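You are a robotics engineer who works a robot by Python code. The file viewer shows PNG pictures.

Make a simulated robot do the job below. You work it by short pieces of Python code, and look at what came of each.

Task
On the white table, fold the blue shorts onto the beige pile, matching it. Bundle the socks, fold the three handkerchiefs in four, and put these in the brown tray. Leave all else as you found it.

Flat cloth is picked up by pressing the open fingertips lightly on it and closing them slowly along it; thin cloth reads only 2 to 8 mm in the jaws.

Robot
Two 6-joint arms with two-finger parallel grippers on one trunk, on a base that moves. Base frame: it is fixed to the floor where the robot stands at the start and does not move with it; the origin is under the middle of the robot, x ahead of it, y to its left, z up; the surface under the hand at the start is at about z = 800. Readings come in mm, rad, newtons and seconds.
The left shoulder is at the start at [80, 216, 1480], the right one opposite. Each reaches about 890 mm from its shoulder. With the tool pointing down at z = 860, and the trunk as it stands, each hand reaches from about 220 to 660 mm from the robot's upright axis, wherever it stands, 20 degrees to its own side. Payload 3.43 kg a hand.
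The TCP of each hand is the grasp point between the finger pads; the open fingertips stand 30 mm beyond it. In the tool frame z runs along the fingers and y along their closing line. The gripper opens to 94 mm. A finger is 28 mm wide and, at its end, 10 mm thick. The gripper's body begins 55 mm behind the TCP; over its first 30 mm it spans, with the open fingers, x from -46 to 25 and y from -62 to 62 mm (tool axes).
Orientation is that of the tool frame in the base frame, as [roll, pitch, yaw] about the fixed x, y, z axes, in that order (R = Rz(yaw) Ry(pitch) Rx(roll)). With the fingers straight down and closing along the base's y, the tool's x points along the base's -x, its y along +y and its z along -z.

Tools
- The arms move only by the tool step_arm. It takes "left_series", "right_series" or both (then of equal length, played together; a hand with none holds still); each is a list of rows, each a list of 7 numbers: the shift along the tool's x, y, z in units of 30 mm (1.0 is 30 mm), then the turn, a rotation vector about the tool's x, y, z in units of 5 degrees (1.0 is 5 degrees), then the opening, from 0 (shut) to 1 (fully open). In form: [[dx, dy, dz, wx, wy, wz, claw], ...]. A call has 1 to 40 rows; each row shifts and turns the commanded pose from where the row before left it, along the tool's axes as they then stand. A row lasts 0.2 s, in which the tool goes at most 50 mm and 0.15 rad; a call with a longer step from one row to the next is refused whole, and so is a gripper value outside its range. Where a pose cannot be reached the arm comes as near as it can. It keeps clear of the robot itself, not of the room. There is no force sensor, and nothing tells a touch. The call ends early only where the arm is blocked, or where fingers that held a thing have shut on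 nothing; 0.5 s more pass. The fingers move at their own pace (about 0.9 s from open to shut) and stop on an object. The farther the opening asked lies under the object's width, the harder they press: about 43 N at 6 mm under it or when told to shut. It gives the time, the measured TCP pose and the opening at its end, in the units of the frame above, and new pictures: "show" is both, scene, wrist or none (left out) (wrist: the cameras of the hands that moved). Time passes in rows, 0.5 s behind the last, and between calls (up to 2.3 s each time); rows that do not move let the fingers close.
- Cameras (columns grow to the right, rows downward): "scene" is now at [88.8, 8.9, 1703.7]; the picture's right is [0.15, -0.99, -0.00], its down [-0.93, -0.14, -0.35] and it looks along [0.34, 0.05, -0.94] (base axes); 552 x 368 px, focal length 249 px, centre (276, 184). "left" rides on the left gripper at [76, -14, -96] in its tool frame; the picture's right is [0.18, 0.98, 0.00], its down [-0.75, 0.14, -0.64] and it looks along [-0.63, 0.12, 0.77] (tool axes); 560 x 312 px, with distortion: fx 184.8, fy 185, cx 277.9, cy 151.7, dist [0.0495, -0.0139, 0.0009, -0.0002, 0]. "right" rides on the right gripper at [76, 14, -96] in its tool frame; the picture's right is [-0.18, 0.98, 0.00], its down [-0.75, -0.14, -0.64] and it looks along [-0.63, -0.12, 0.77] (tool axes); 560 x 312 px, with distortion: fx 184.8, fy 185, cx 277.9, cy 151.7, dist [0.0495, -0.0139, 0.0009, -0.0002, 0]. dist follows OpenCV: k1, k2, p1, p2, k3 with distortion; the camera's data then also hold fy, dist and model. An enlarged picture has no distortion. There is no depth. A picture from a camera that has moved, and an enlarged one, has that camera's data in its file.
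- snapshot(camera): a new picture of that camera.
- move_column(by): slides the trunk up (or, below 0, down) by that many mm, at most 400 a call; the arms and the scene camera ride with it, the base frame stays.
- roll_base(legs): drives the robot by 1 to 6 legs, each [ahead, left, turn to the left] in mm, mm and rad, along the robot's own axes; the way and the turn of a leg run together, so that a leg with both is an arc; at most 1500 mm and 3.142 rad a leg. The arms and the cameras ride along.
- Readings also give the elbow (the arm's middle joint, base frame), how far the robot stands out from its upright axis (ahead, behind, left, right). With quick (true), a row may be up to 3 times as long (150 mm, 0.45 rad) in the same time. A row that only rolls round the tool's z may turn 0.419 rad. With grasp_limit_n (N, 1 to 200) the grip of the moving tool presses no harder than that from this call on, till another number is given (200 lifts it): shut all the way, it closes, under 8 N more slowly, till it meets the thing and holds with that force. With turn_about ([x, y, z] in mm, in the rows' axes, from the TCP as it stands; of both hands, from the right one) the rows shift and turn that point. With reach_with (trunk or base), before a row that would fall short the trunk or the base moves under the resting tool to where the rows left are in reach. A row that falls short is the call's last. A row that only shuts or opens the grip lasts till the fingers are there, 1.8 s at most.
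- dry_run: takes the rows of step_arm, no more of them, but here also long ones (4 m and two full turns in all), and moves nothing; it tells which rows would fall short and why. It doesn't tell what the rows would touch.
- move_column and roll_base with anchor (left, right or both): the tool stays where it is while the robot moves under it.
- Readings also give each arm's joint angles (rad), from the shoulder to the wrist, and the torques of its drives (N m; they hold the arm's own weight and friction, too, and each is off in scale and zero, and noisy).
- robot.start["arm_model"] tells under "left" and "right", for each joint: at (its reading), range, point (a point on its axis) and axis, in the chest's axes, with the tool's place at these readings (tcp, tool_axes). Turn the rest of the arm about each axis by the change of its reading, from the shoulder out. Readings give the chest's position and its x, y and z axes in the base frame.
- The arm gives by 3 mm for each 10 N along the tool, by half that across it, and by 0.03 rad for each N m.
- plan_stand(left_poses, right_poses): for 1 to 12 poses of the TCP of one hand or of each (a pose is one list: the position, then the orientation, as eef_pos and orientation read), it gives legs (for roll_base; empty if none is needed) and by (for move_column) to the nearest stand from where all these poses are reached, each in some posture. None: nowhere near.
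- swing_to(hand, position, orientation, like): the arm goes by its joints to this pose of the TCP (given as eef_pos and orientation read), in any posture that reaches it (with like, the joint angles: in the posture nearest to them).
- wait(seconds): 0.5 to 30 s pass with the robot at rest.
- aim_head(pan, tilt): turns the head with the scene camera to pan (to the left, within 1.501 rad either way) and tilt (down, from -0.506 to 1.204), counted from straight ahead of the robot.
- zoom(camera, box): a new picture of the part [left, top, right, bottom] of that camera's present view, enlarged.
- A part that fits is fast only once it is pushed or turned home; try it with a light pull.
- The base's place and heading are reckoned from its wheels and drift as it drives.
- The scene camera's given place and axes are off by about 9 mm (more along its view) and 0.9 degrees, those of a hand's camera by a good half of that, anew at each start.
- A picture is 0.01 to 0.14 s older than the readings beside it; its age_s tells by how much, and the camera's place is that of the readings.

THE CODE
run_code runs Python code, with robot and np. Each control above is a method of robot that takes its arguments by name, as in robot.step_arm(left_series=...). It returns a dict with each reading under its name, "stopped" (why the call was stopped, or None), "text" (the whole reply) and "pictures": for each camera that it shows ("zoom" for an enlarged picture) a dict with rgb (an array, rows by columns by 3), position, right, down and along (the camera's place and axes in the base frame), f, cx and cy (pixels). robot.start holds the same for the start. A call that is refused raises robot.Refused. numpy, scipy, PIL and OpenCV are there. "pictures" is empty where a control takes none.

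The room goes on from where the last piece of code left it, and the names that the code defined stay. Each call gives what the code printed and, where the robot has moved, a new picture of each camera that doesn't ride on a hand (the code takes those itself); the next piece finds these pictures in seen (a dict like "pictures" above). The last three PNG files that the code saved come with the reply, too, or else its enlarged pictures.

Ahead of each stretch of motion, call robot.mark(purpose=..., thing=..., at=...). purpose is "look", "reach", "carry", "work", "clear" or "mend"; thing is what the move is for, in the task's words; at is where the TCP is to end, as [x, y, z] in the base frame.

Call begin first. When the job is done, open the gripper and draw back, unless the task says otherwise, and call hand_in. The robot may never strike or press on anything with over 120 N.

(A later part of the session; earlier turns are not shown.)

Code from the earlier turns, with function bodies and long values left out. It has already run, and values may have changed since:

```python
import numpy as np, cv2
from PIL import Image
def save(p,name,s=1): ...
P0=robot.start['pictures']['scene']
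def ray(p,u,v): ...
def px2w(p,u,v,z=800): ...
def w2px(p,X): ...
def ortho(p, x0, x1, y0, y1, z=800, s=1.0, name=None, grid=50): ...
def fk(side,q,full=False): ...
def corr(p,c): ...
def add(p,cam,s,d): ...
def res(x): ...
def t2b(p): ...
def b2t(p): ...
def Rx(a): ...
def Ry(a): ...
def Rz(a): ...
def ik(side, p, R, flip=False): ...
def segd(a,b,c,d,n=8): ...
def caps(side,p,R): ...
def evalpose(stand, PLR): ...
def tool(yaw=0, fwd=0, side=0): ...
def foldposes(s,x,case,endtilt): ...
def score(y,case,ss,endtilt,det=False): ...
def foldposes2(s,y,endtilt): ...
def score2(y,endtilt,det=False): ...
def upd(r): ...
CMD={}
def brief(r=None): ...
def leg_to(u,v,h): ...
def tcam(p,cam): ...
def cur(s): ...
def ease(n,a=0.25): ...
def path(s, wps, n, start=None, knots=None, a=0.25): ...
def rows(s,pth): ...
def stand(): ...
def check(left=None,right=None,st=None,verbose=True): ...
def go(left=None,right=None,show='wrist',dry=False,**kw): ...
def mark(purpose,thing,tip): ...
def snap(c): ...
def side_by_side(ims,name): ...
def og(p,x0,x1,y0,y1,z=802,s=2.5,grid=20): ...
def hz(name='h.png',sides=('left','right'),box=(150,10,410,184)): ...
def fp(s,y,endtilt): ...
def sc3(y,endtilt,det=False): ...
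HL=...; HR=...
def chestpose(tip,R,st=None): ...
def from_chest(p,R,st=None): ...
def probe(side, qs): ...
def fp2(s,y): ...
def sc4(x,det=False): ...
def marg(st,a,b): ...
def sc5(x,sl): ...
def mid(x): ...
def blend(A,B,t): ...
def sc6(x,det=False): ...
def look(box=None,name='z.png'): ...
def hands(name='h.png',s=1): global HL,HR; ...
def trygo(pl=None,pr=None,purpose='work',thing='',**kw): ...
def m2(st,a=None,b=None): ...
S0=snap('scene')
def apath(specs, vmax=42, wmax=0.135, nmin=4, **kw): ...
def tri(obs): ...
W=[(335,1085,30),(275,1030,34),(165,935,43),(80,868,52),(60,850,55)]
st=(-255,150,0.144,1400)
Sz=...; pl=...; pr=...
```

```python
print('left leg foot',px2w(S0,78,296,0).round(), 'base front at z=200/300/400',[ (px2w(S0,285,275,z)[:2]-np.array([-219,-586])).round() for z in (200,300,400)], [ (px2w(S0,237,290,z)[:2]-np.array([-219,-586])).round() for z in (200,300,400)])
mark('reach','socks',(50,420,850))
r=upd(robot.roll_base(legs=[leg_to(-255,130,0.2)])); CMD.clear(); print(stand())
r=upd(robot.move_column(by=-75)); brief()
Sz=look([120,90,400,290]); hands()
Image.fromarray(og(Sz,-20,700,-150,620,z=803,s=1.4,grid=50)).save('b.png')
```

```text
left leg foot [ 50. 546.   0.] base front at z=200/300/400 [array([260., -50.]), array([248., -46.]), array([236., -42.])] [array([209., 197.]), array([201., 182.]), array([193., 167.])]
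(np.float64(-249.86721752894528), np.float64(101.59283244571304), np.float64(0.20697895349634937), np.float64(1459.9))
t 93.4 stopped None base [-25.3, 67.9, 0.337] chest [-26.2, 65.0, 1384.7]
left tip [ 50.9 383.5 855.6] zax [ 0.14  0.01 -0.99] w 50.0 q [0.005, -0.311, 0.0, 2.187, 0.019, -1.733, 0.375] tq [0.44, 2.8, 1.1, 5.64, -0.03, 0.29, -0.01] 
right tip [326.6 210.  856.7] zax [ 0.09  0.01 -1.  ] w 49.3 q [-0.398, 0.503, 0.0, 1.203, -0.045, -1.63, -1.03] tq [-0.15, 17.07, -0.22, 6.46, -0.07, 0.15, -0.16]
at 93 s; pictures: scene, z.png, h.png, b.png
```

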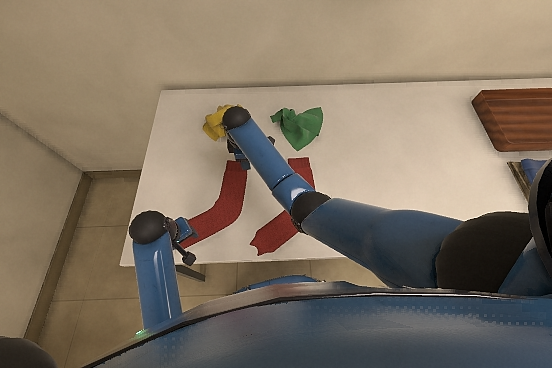

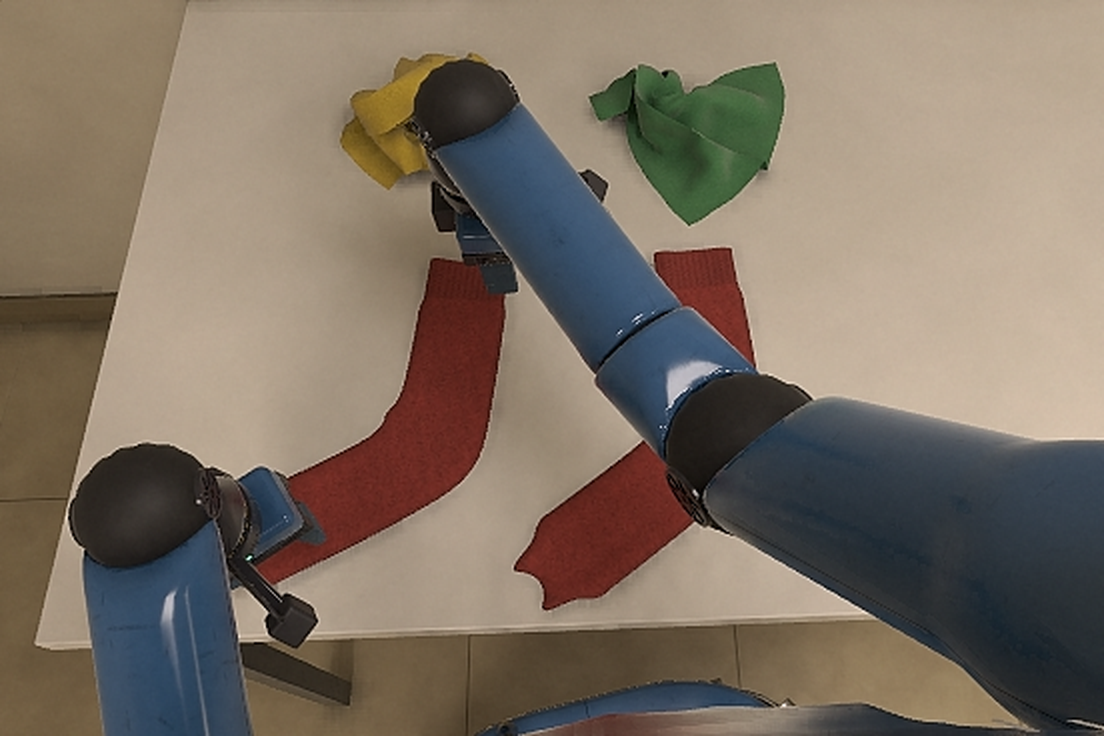

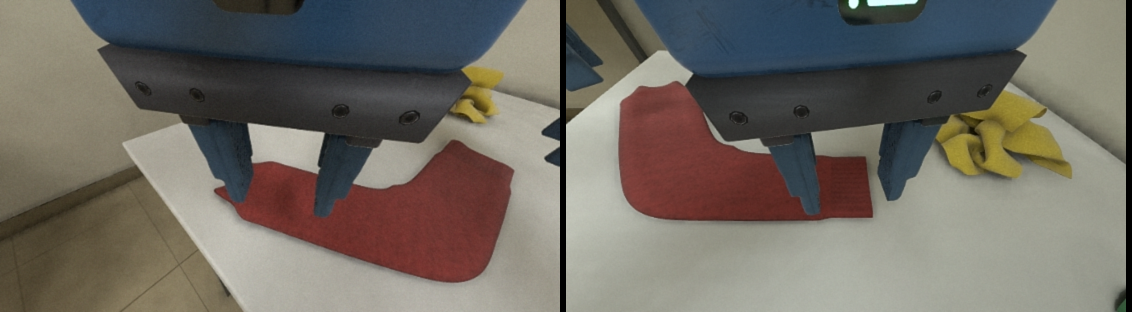

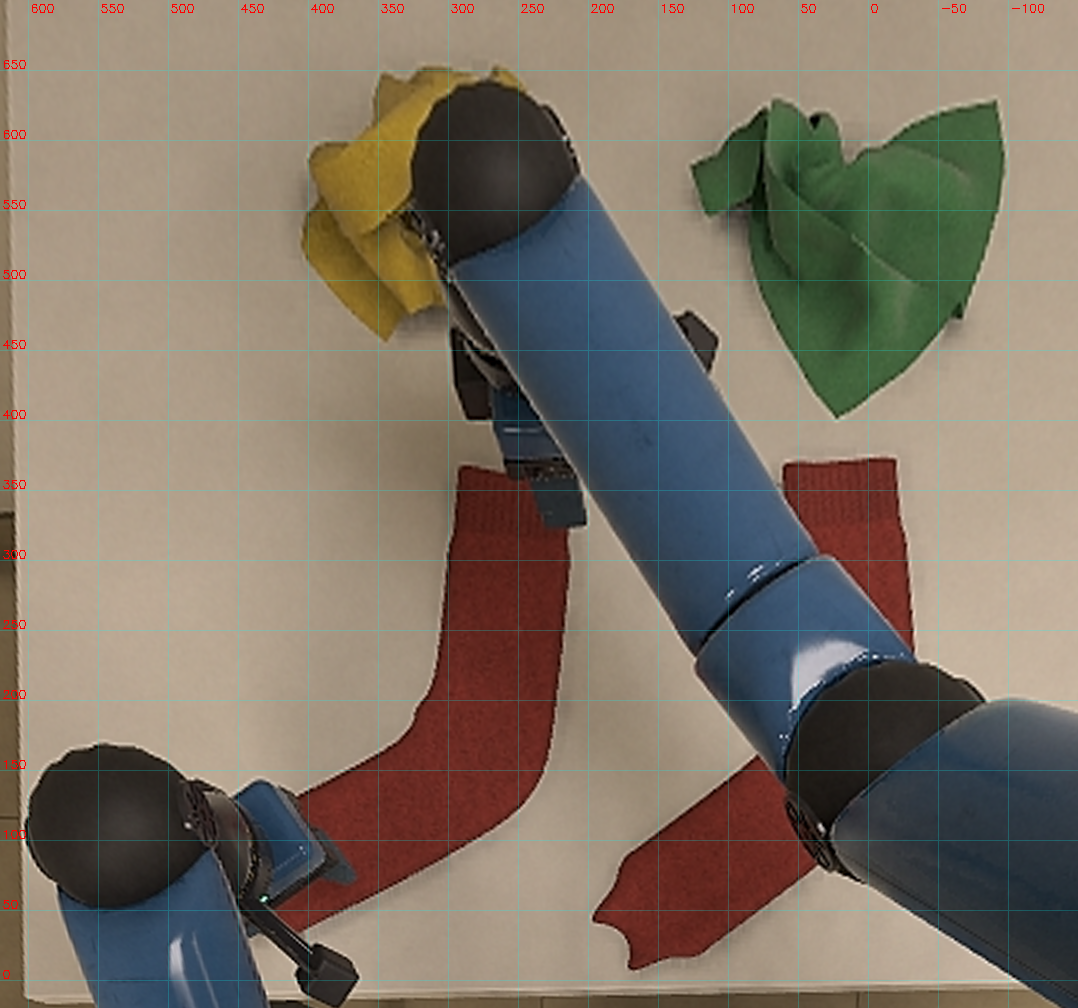

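```python
side_by_side([og(HL,-20,260,200,520,z=803,s=2,grid=20),og(HR,140,420,120,400,z=803,s=2,grid=20)],'b.png')
Ss=tcam(P0,'scene')
Image.fromarray(og(S0,-20,420,-80,520,z=803,s=1.8,grid=20)).save('a.png')
```

```text
at 93 s; pictures: b.png, a.png
```

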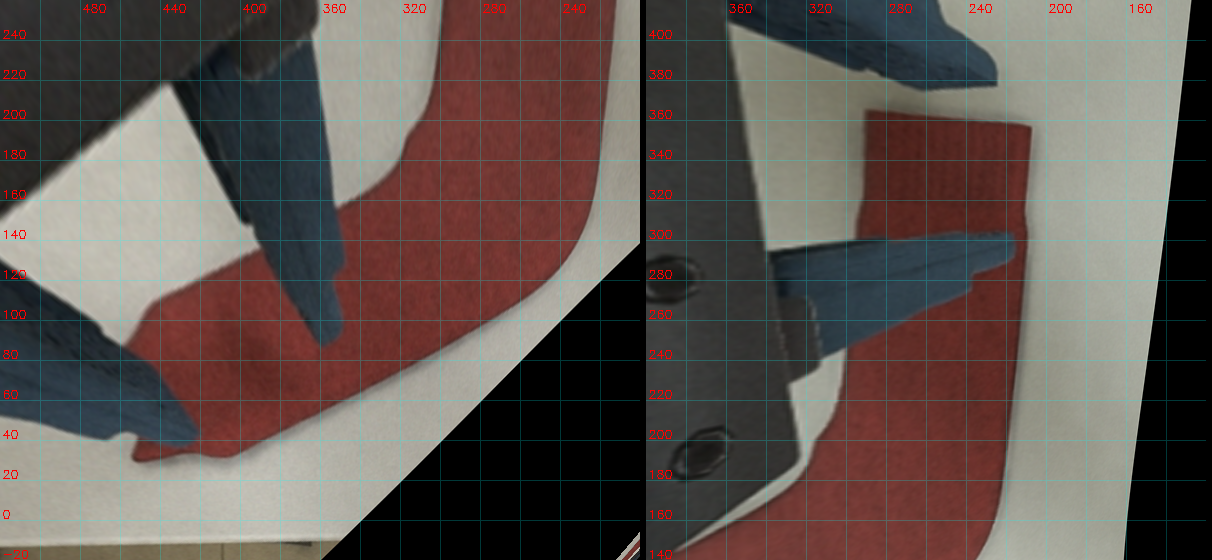

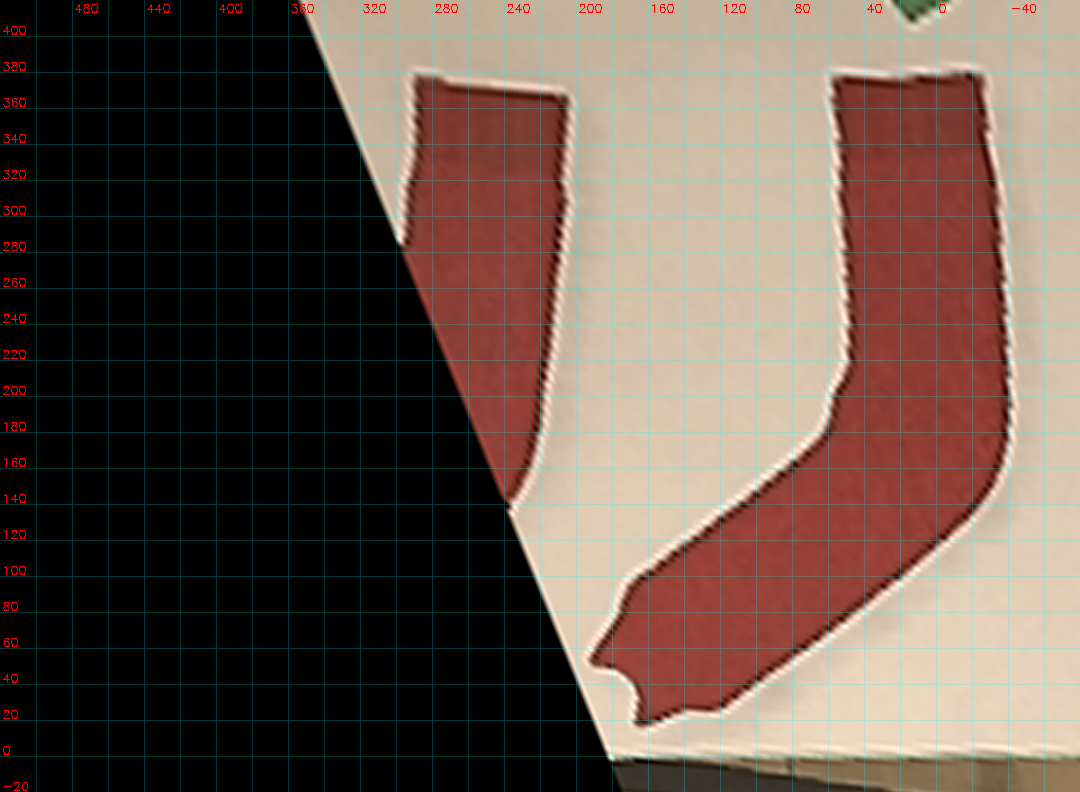

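```python
def pinch(specs,thing,n=8,purpose='reach'):
    # specs {side:(tip_from,tip_to,R,opening)}
    P={s:[(np.array(a,float)+(np.array(b,float)-np.array(a,float))*t,R,g*(1-t)) for t in np.r_[np.linspace(0,1,n+1)[1:],1]] for s,(a,b,R,g) in specs.items()}
    return trygo(P.get('left'),P.get('right'),purpose,thing)
RA=tool(27); RB=tool(85)
pl,pr=apath({'left':[((73,413,826),RA,42),((75,415,800),RA,42)],'right':[((334,248,826),RB,42),((335,252,800),RB,42)]},knots=[0,.6,1],a=0.4,nmin=7)
if trygo(pl,pr,'reach','socks'):
    pinch({'left':((75,415,800),(83,399,800),RA,42),'right':((335,252,800),(317,253.5,800),RB,42)},'socks',n=7); hz()
```

```text
clear 163 | L reach 221 joint 0.20 elbow 161 | R reach 10 joint 0.39 elbow 229 [6 6 3 4 6 0 0]
t 95.1 stopped None base [-25.4, 67.9, 0.337] chest [-27.9, 63.7, 1385.0]
left tip [ 75.1 414.5 802.9] zax [ 0.  0. -1.] w 41.8 q [0.073, -0.145, 0.0, 1.883, -0.002, -1.737, 0.194] tq [0.68, 3.88, 1.27, 4.06, 0.0, -0.06, -0.01] ('cmd err', array([ 0. , -0.6,  2.9]))
right tip [334.6 252.1 803.2] zax [ 0.01  0.   -1.  ] w 42.3 q [-0.433, 0.756, 0.0, 0.581, -0.002, -1.335, -0.846] tq [0.08, 17.15, -0.29, 4.14, -0.02, -0.23, -0.21] ('cmd err', array([-0.5,  0.1,  3.2]))
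clear 132 | L reach 217 joint 0.28 elbow 161 | R reach 10 joint 0.52 elbow 269 [6 6 6 6 0 6 6]
t 96.9 stopped None base [-25.3, 68.0, 0.337] chest [-27.3, 64.1, 1384.7]
left tip [ 83.3 398.6 802.8] zax [ 0.01  0.   -1.  ] w 4.1 q [0.014, -0.138, 0.0, 1.878, -0.003, -1.733, 0.251] tq [-0.09, 3.62, 1.28, 3.79, 0.35, 0.06, 0.04] ('cmd err', array([ 0.2, -0.5,  2.8]))
right tip [317.7 254.  803.1] zax [ 0.  0. -1.] w 4.6 q [-0.454, 0.675, 0.0, 0.735, 0.0, -1.407, -0.826] tq [-0.99, 14.78, -0.24, 4.24, 0.22, -0.28, -0.13] ('cmd err', array([0.6, 0.4, 3.1]))
at 97 s; pictures: scene, h.png
```

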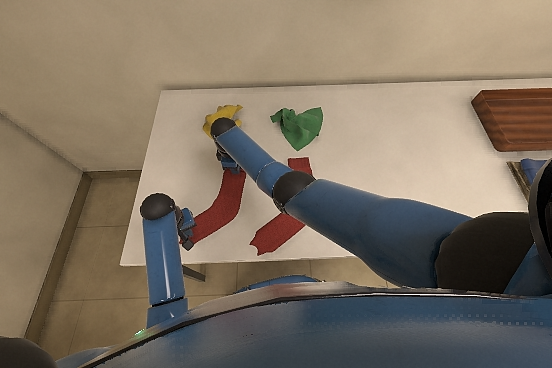

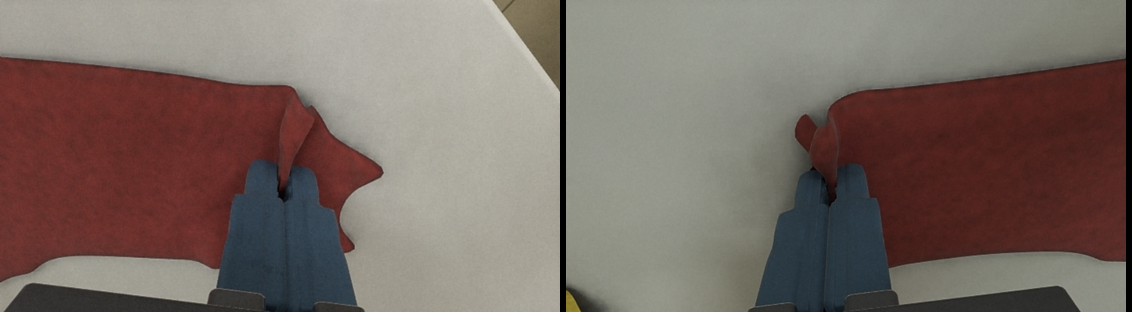

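```python
RA2=tool(36,8,-20); RB2=tool(94,6,0)
pl,pr=apath({'left':[((78,350,915),tool(29,10,-3),0),((55,170,932),tool(34,12,-15),0),((42,52,925),RA2,0)],'right':[((316,210,915),tool(87,5),0),((305,50,932),tool(92,8),0),((297,-55,925),RB2,0)]},knots=[0,.3,.73,1],vmax=36,a=0.25)
if trygo(pl,pr,'carry','socks'): hands(); Sz=look([170,110,380,270])
```

```text
clear 40 | L reach 225 joint 0.04 elbow 161 | R reach 26 joint 0.03 elbow 177 [16  0 16 15  0 16 16]
t 100.8 stopped None base [-25.3, 67.9, 0.337] chest [-26.3, 64.6, 1384.7]
left tip [ 43.3  51.5 924.9] zax [ 0.14 -0.34 -0.93] w 3.9 q [-0.929, -0.084, 0.0, 2.166, 0.166, -1.74, 1.429] tq [0.42, 7.21, 0.95, 6.36, 0.2, 0.47, 0.0] ('cmd err', array([ 1.3, -0.5, -0.1]))
right tip [296.  -55.8 925.1] zax [ 0.1   0.   -0.99] w 4.2 q [0.117, 0.192, 0.0, 1.888, -0.009, -1.979, -1.553] tq [0.15, 11.8, -0.41, 5.9, 0.06, 0.1, -0.21] ('cmd err', array([-0.9, -0.8,  0.1]))
at 101 s; pictures: scene, h.png, z.png
```

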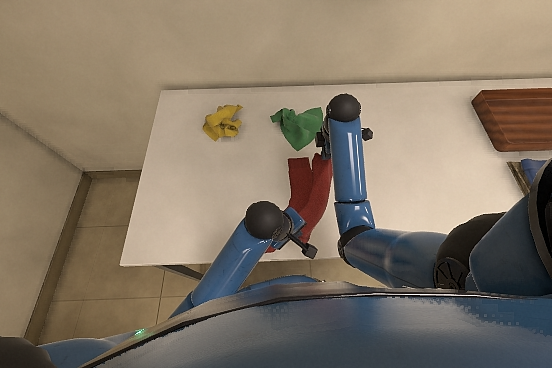

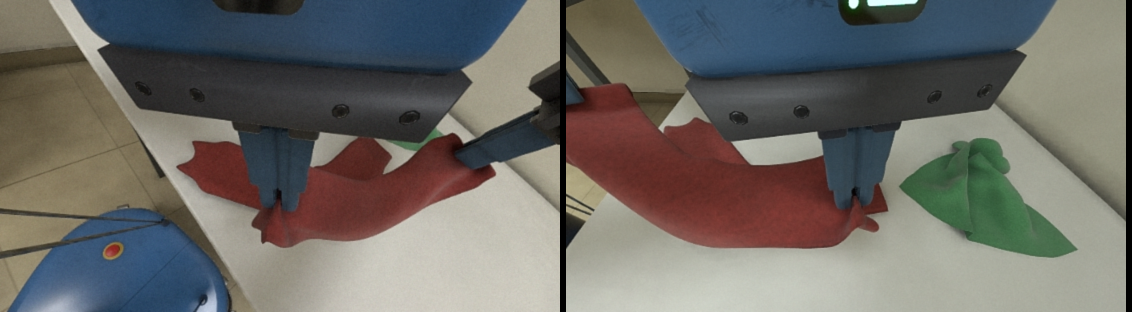

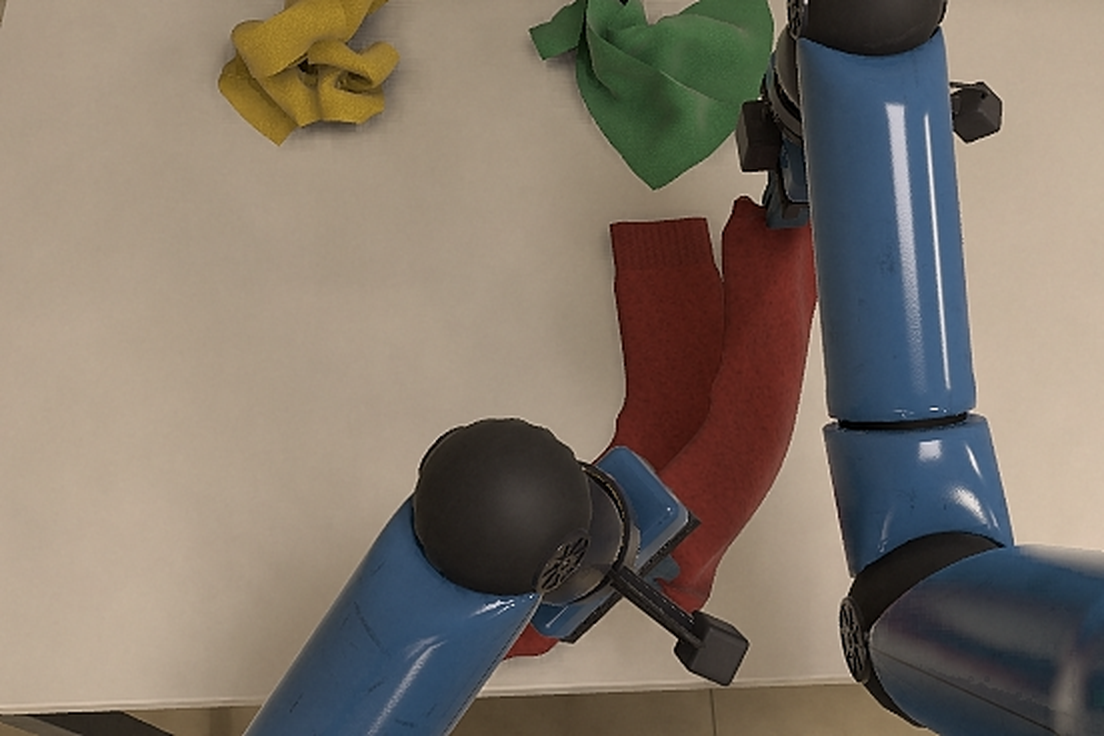

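```python
RA3=tool(36,0,-3); RB3=tool(94)
pl,pr=apath({'left':[((58,95,865),tool(36,4,-10),0),((69,122,808),RA3,0)],'right':[((313,-12,865),tool(94,3),0),((324,15,808),RB3,0)]},knots=[0,.52,1],vmax=22,a=0.3)
if trygo(pl,pr,'carry','socks'): hands(); Sz=look([170,110,380,270])
```

```text
clear 41 | L reach 197 joint 0.05 elbow 161 | R reach 108 joint 0.04 elbow 177 [0 8 0 0 8 0 0]
t 103.6 stopped None base [-25.3, 67.9, 0.337] chest [-26.4, 64.5, 1384.7]
left tip [ 70.2 121.3 808.7] zax [ 0.   -0.06 -1.  ] w 3.9 q [-0.81, -0.026, 0.0, 1.782, 0.044, -1.721, 1.241] tq [0.03, 6.52, 0.93, 6.49, -0.08, 0.1, 0.04] ('cmd err', array([ 1.1, -0.6,  0.7]))
right tip [323.3  14.5 806.9] zax [ 0. -0. -1.] w 4.2 q [-0.026, 0.302, 0.0, 1.36, -0.005, -1.662, -1.41] tq [-0.46, 14.08, -0.5, 6.22, 0.0, 0.12, -0.12] ('cmd err', array([-0.7, -0.4, -1.1]))
at 104 s; pictures: scene, h.png, z.png
```

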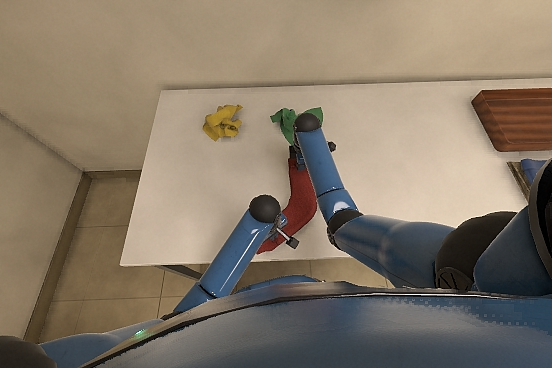

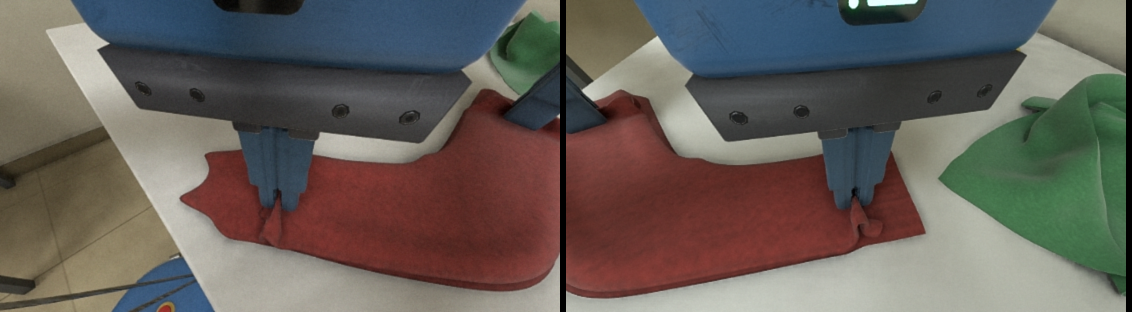

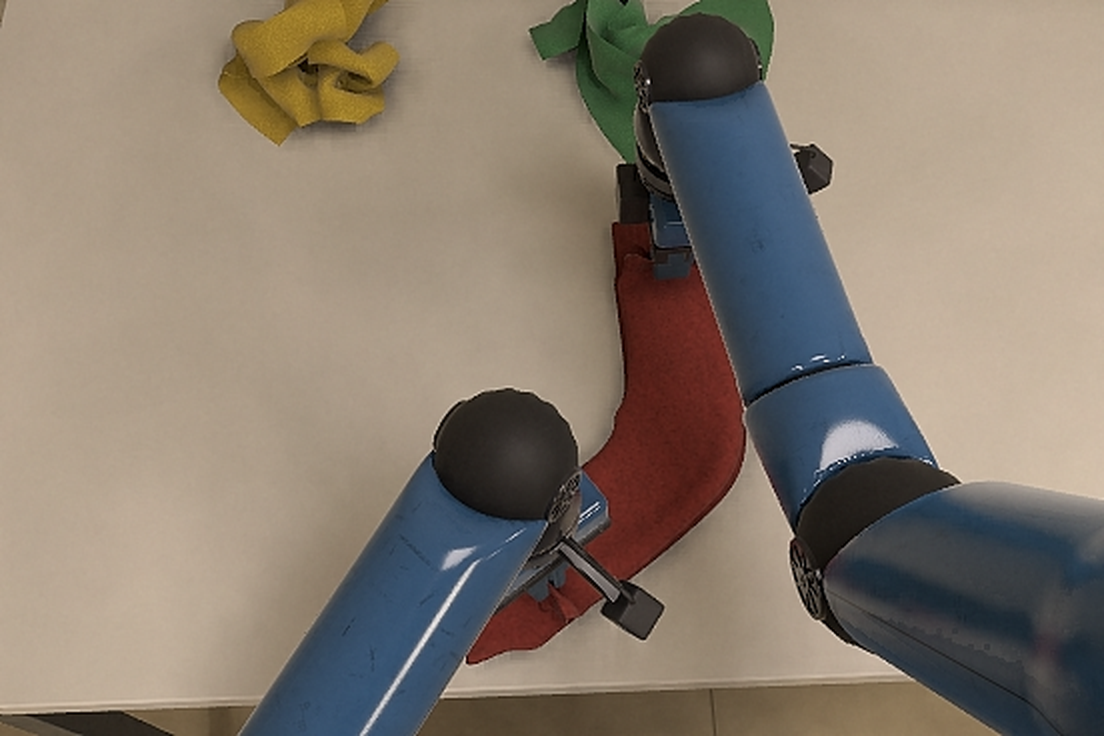

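```python
RA=tool(36)
pl=path('left',[((58,138,810),RA,42),((50,150,810),RA,56),((50,150,802.5),RA,56)],11,knots=[0,.45,.72,1],a=0.1)
pr=path('right',[((343,16,809),RB3,42),((345,10,835),RB3,48),((335,-130,870),tool(94),50)],11,knots=[0,.42,.57,1],a=0.1)
if trygo(pl,pr,'reach','socks'):
    pinch({'left':((50,150,802.5),(64,131,802.5),RA,56)},'socks',n=7); hz(); Sz=look([200,130,380,270])
```

```text
clear 80 | L reach 198 joint 0.15 elbow 161 | R reach 94 joint 0.16 elbow 192 [ 0  0  4 10  4 10  0]
t 106.2 stopped None base [-25.3, 68.0, 0.338] chest [-26.9, 64.5, 1384.8]
left tip [ 51.1 149.  805.8] zax [ 0.   -0.01 -1.  ] w 55.8 q [-0.799, -0.096, 0.0, 1.847, 0.005, -1.742, 1.225] tq [0.44, 2.82, 1.13, 3.25, -0.04, -0.01, -0.02] ('cmd err', array([ 1. , -0.7,  3.3]))
right tip [ 334.2 -130.7  869.7] zax [ 0. -0. -1.] w 50.2 q [0.291, 0.314, 0.0, 1.539, -0.002, -1.85, -1.73] tq [-0.63, 14.28, -0.3, 6.2, -0.08, 0.11, -0.1] ('cmd err', array([-1. , -0.6, -0.3]))
clear 132 | L reach 195 joint 0.15 elbow 161 | R reach 141 joint 0.16 elbow 193 [6 6 6 0 0 0 0]
t 107.8 stopped None base [-25.4, 68.0, 0.337] chest [-26.9, 64.7, 1384.7]
left tip [ 64.8 130.5 805.6] zax [ 0. -0. -1.] w 3.4 q [-0.826, -0.035, 0.0, 1.782, 0.0, -1.742, 1.25] tq [-0.28, 4.84, 1.09, 4.3, -0.01, 0.31, 0.08] ('cmd err', array([ 0.6, -0.4,  3.1]))
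right tip [ 334.3 -130.   869.8] zax [ 0. -0. -1.] w 50.2 q [0.288, 0.314, 0.0, 1.539, -0.003, -1.85, -1.728] tq [-0.23, 13.9, -0.33, 6.6, -0.01, -0.03, -0.13] ('cmd err', array([-0.9,  0.1, -0.2]))
at 108 s; pictures: scene, h.png, z.png
```

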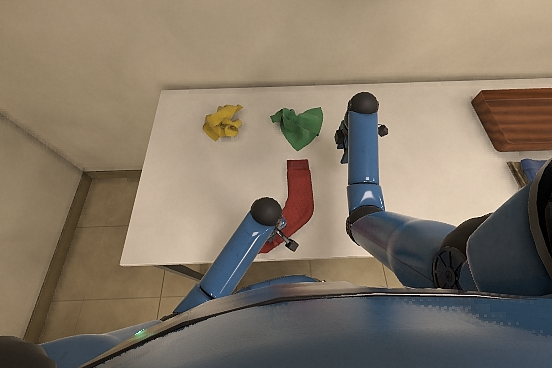

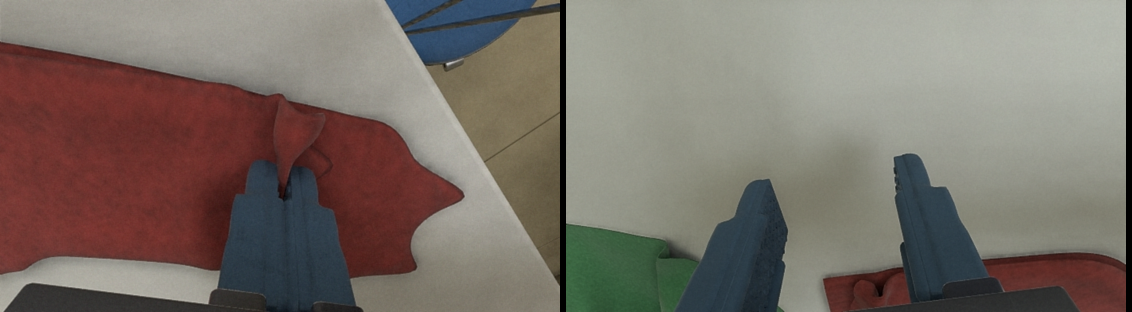

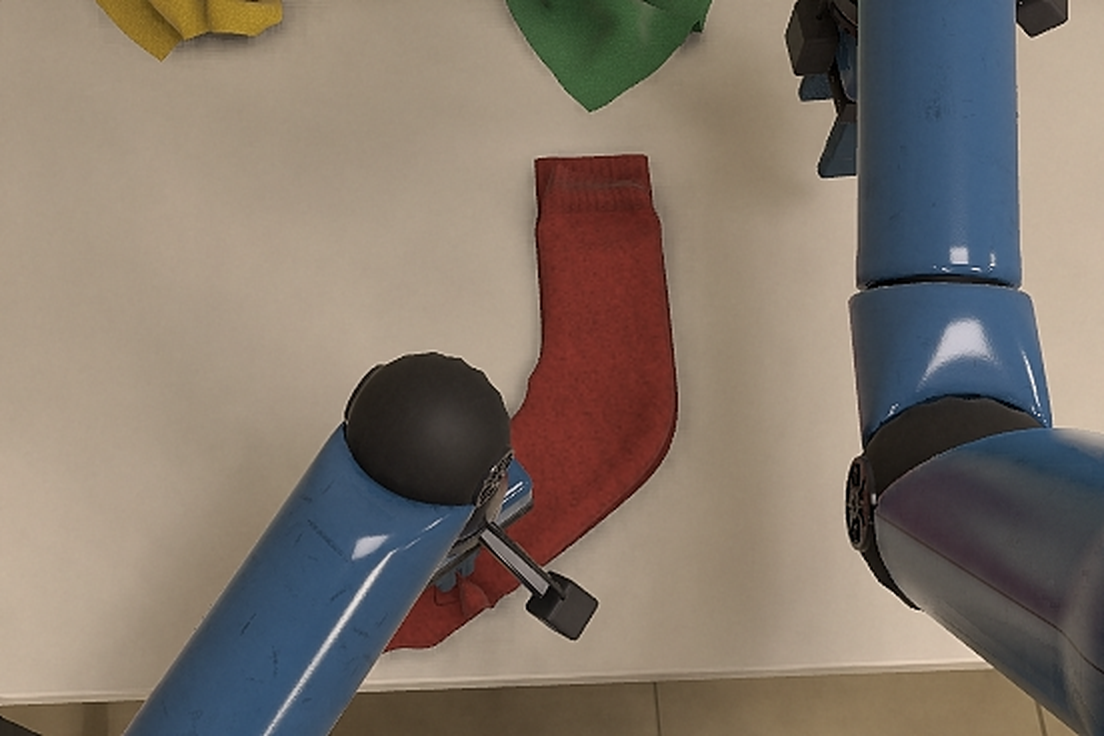

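```python
def dip(R,deg):  # +y finger lower by tilting about the tool's x
    return R@Rx(np.radians(deg))
print(dip(RA,10)[:,1])
def sweep(P,R,sg,w0,t0,t1,n=8):
    # inner finger stays at P (z incl. press); the finger on the sg*y side sweeps in
    out=[]
    for t in np.r_[np.linspace(0,1,n+1),1]:
        w=w0*(1-t); Rt=dip(R,sg*(t0+(t1-t0)*t*t)); out.append((np.array(P,float)+sg*Rt[:,1]*max(w,7)/2,Rt,w))
    return out
sw=sweep((67,126,803),RA,1,68,5,14)
a=sw[0]
pl=path('left',[((60,137,812),dip(RA,2),25),(a[0]+[0,0,9],a[1],68),a],9,knots=[0,.3,.7,1],a=0.1)+sw[1:]
if trygo(pl,None,'mend','socks'): hz(sides=('left',))
```

```text
[-0.57885547  0.79672621 -0.17364818]
clear 134 | L reach 199 joint 0.15 elbow 161 | R reach 142 joint 0.16 elbow 193 [0 0 0 3 0 0 0]
t 111.9 stopped None base [-25.3, 68.0, 0.337] chest [-26.7, 64.6, 1384.7]
left tip [ 65.8 128.4 805.5] zax [ 0.14 -0.2  -0.97] w 7.1 q [-0.766, -0.171, 0.0, 1.895, 0.093, -1.503, 1.19] tq [0.51, 3.31, 0.97, 3.85, 0.08, 0.1, 0.09] ('cmd err', array([ 1. , -0.4,  3.3]))
right tip [ 334.4 -130.1  869.8] zax [ 0. -0. -1.] w 50.2 q [0.288, 0.314, 0.0, 1.539, -0.003, -1.85, -1.728] tq [-0.08, 13.75, -0.33, 6.64, -0.02, 0.0, -0.17] ('cmd err', array([-0.7, -0. , -0.2]))
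at 113 s; pictures: scene, h.png
```

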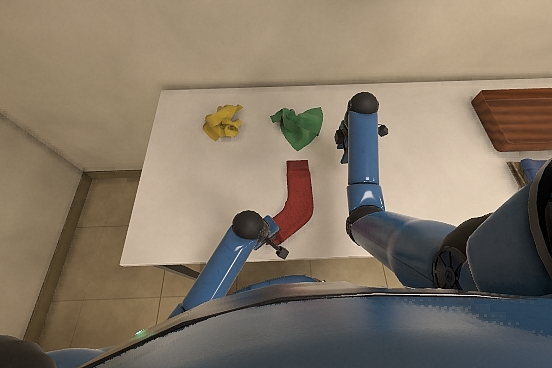

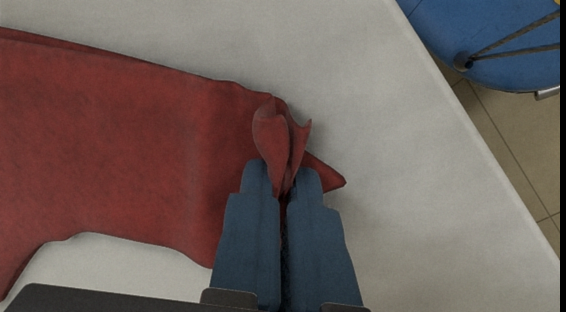

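```python
pl,_=apath({'left':[((72,120,838),dip(RA,8),0),((97,86,852),dip(RA,-5),0),((122,53,820),dip(RA,-18),0)]},knots=[0,.3,.63,1],vmax=18,a=0.2)
if trygo(pl,None,'work','socks'): hz(sides=('left',),box=(100,0,460,200)); Sz=look([220,160,360,265])
```

```text
clear 18 | L reach 72 joint 0.04 elbow 161 | R reach 142 joint 0.16 elbow 193 [11 11 11  2  0  0  0]
t 117.6 stopped None base [-25.3, 67.9, 0.337] chest [-25.9, 64.4, 1384.7]
left tip [123.5  52.5 820.1] zax [-0.18  0.25 -0.95] w 7.1 q [-0.929, 0.445, 0.0, 1.152, -0.07, -1.895, 1.335] tq [0.37, 14.16, 1.33, 5.93, -0.04, -0.32, 0.04] ('cmd err', array([ 1.4, -0.4,  0.2]))
right tip [ 334.9 -130.3  869.3] zax [ 0. -0. -1.] w 50.2 q [0.288, 0.314, 0.0, 1.539, -0.003, -1.85, -1.728] tq [-0.05, 14.14, -0.41, 6.39, 0.0, -0.01, -0.17] ('cmd err', array([-0.2, -0.2, -0.7]))
at 119 s; pictures: scene, h.png, z.png
```

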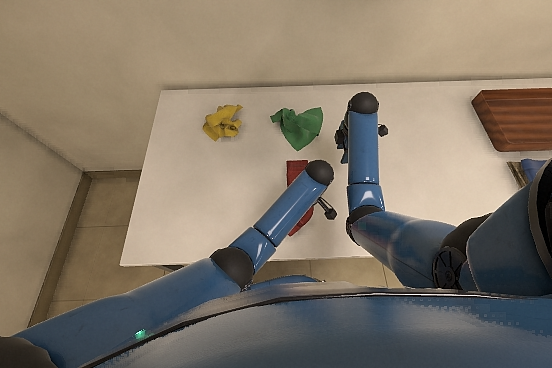

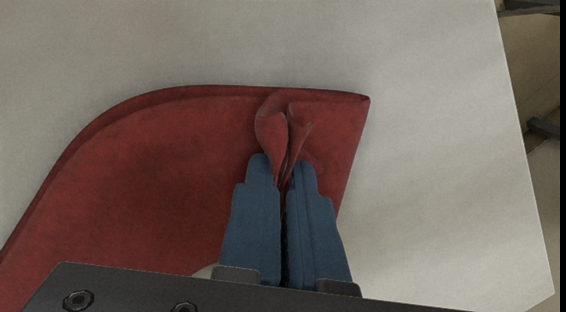

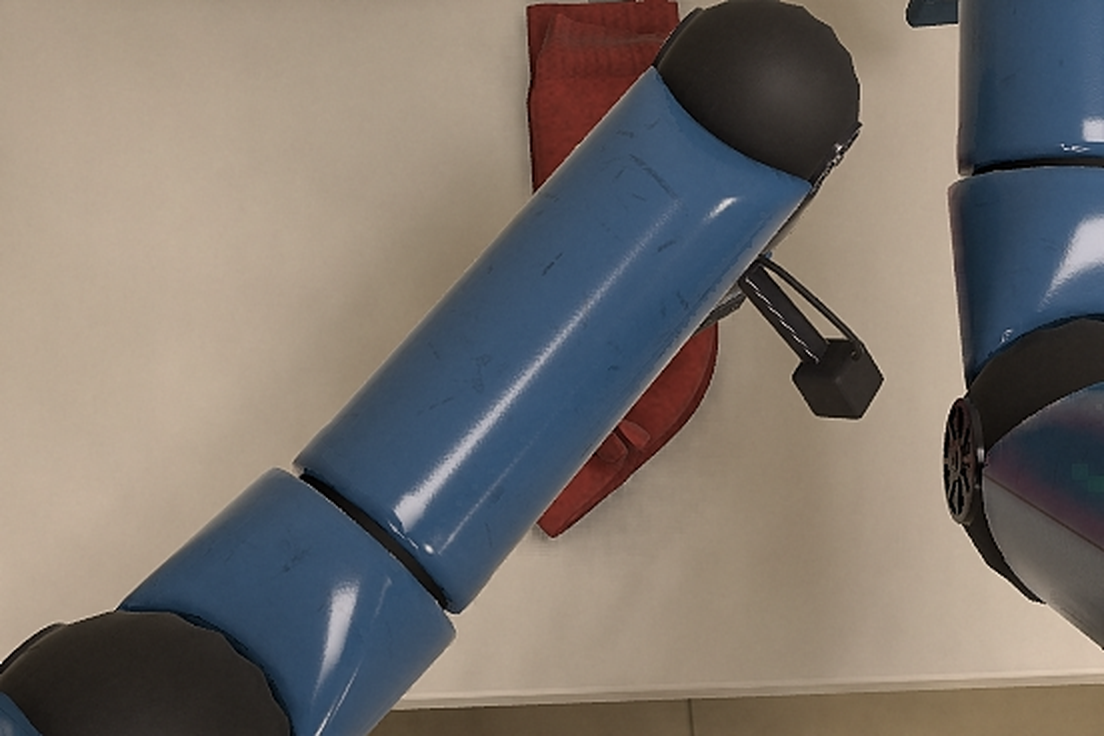

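```python
pl,_=apath({'left':[((127,47,823),dip(RA,-14),26),((138,36,828),dip(RA,-8),32),((125,55,862),dip(RA,-2),50),((98,88,850),dip(RA,5),66)]},knots=[0,.3,.5,.75,1],nmin=12,a=0.1)
if trygo(pl,None,'work','socks'):
    hands(); Image.fromarray(og(HL,30,260,-70,170,z=810,s=3.5,grid=20)).save('b.png'); Sz=look([220,160,360,265])
```

```text
clear 19 | L reach 75 joint 0.04 elbow 166 | R reach 142 joint 0.15 elbow 192 [ 0  0  0 11  0  0  0]
t 124.4 stopped None base [-25.3, 67.9, 0.337] chest [-26.2, 64.7, 1384.7]
left tip [ 98.5  87.5 850.6] zax [ 0.05 -0.07 -1.  ] w 66.5 q [-0.852, 0.073, 0.0, 1.799, 0.021, -1.789, 1.278] tq [0.24, 9.49, 1.03, 5.7, -0.01, 0.06, 0.05] ('cmd err', array([ 0.5, -0.6,  0.6]))
right tip [ 334.7 -130.1  869.5] zax [ 0. -0. -1.] w 50.2 q [0.288, 0.314, 0.0, 1.539, -0.003, -1.85, -1.728] tq [-0.15, 13.81, -0.26, 6.71, 0.0, -0.02, -0.16] ('cmd err', array([-0.4,  0. , -0.5]))
at 124 s; pictures: scene, h.png, b.png, z.png
```

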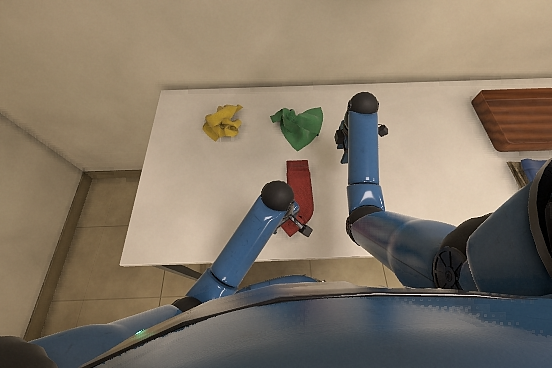

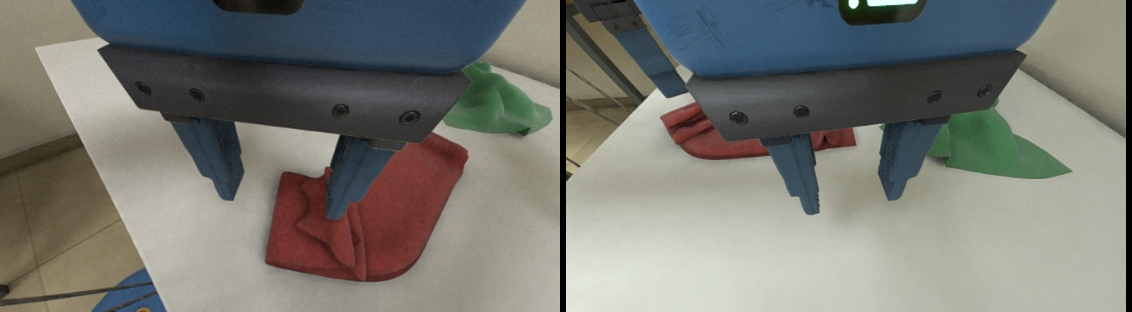

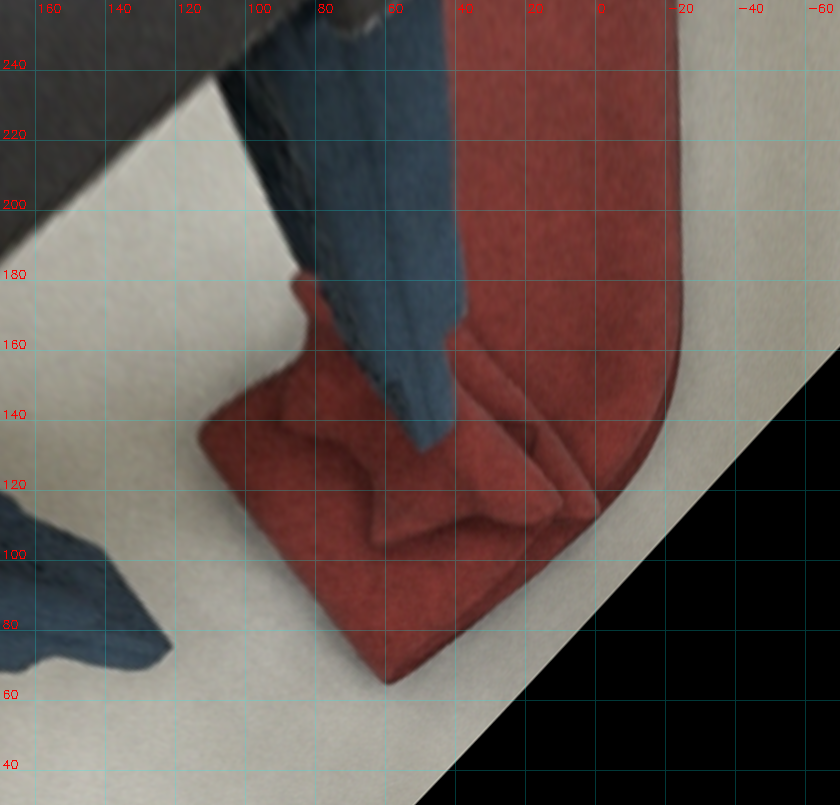

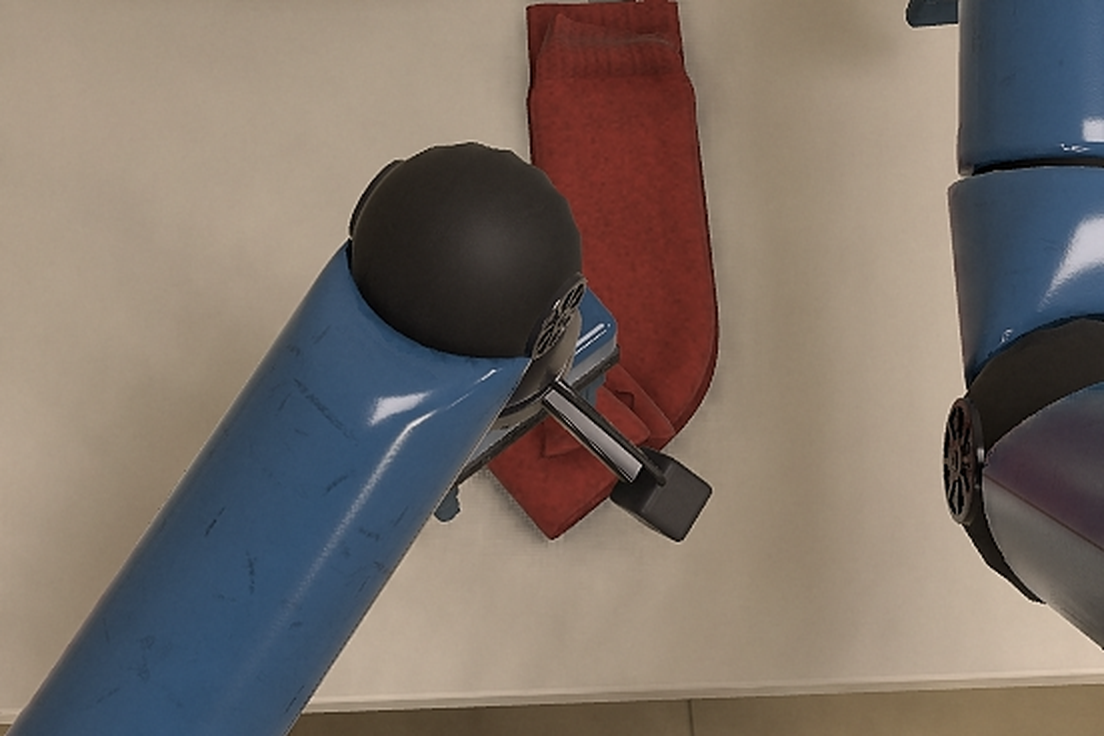

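```python
RA=tool(37)
sw=sweep((147,27,803),RA,1,86,4,8,n=9); a=sw[0]
pl=path('left',[(a[0]+[-2,2,26],a[1],86),a],7,knots=[0,.55,1],a=0.3)+sw[1:]
if trygo(pl,None,'work','socks',grasp_limit_n=200): hz(sides=('left',),box=(100,0,460,200))
```

```text
clear 73 | L reach 122 joint 0.08 elbow 167 | R reach 142 joint 0.15 elbow 192 [14 14 14  0  0  0  0]
t 128.1 stopped None base [-25.3, 68.0, 0.337] chest [-26.7, 64.8, 1384.7]
left tip [145.5  28.7 803.9] zax [ 0.08 -0.11 -0.99] w 12.6 q [-0.887, 0.234, 0.0, 1.44, 0.031, -1.541, 1.328] tq [0.14, 11.86, 1.12, 5.02, 0.09, 0.14, -0.01] ('cmd err', array([ 0.6, -1.1,  1.4]))
right tip [ 334.4 -129.9  869.8] zax [ 0. -0. -1.] w 50.2 q [0.288, 0.314, 0.0, 1.539, -0.003, -1.85, -1.728] tq [-0.42, 13.84, -0.23, 6.62, -0.01, 0.01, -0.16] ('cmd err', array([-0.6,  0.2, -0.2]))
at 128 s; pictures: scene, h.png
```

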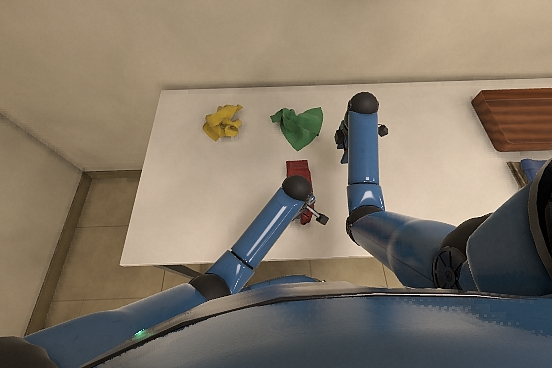

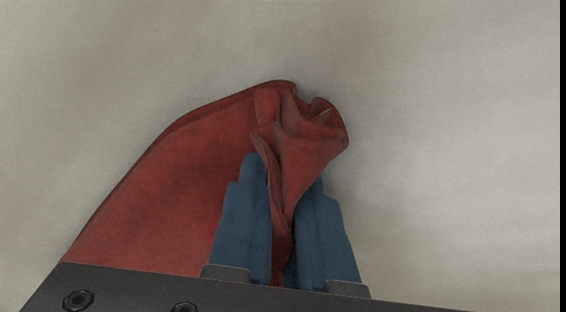

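```python
kn=[0,.3,.65,1]
pl,pr=apath({'left':[((150,26,835),dip(tool(50),4),0),((190,20,850),dip(tool(75),-2),0),((228,19,816),dip(tool(90),-12),0)],'right':[((336,-150,870),tool(93),55),((338,-175,870),tool(92),60),((340,-190,870),tool(92),64)]},knots=kn,vmax=18,a=0.2)
if trygo(pl,pr,'work','socks'): hands(s=1); hz('a.png',sides=('left',),box=(100,0,460,200))
```

```text
clear 59 | L reach 9 joint 0.07 elbow 181 | R reach 130 joint 0.16 elbow 193 [ 5 11  3  0 11  0  0]
t 131.0 stopped None base [-25.3, 67.9, 0.337] chest [-26.2, 64.5, 1384.7]
left tip [229.4  17.7 816.6] zax [-0.21 -0.   -0.98] w 12.2 q [-0.771, 0.792, 0.0, 0.543, 0.11, -1.513, 2.121] tq [1.05, 19.23, 0.75, 5.25, 0.25, -0.09, 0.14] ('cmd err', array([ 1.3, -1.3,  0.7]))
right tip [ 340.  -189.9  869.7] zax [ 0.  0. -1.] w 63.9 q [0.414, 0.356, 0.0, 1.478, 0.0, -1.834, -1.817] tq [-0.34, 14.53, -0.22, 6.53, -0.02, -0.01, -0.13] ('cmd err', array([-0. ,  0.1, -0.3]))
at 131 s; pictures: scene, h.png, a.png
```

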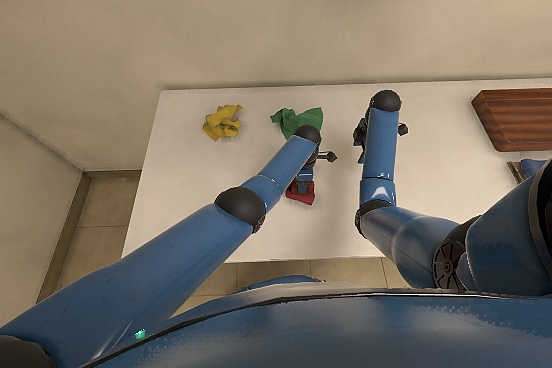

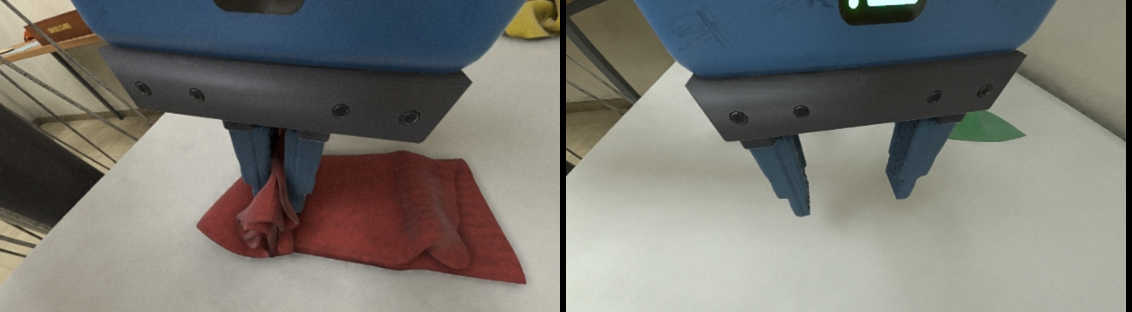

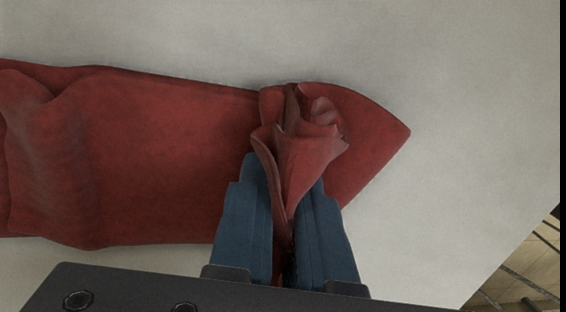

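```python
pl,pr=apath({'left':[((232,19,819),dip(tool(90),-8),32),((250,19,826),dip(tool(90),-2),36),((245,35,880),dip(tool(85),4),44),((250,190,890),tool(45),50),((260,260,890),tool(20),50)],
 'right':[((340,-190,870),tool(92),64),((340,-190,870),tool(92),64),((341,-180,870),tool(92),64),((342,-40,865),tool(92),70),((342,18,850),dip(tool(92),-4),72)]},knots=[0,.17,.3,.45,.8,1],a=0.12,wmax=0.14)
if trygo(pl,pr,'work','socks'):
    hands(); Image.fromarray(og(HR,140,420,-70,120,z=808,s=3,grid=20)).save('b.png'); Sz=look([230,140,370,245])
```

```text
clear 73 | L reach 11 joint 0.12 elbow 201 | R reach 102 joint 0.17 elbow 194 [ 7  0 15 15 17 10 11]
t 135.2 stopped None base [-25.3, 67.9, 0.337] chest [-26.1, 64.4, 1384.7]
left tip [260.6 258.9 890.1] zax [-0.  0. -1.] w 50.2 q [-0.356, 0.38, 0.0, 1.504, -0.002, -1.89, 0.501] tq [0.94, 15.03, 1.16, 5.89, 0.06, -0.11, 0.02] ('cmd err', array([ 0.7, -1.2,  0.1]))
right tip [341.4  17.8 849.3] zax [-0.07 -0.   -1.  ] w 71.1 q [-0.017, 0.407, 0.0, 1.333, 0.012, -1.808, -1.381] tq [0.07, 14.88, -0.11, 6.81, 0.1, -0.07, -0.24] ('cmd err', array([-0.6, -0.2, -0.7]))
at 135 s; pictures: scene, h.png, b.png, z.png
```

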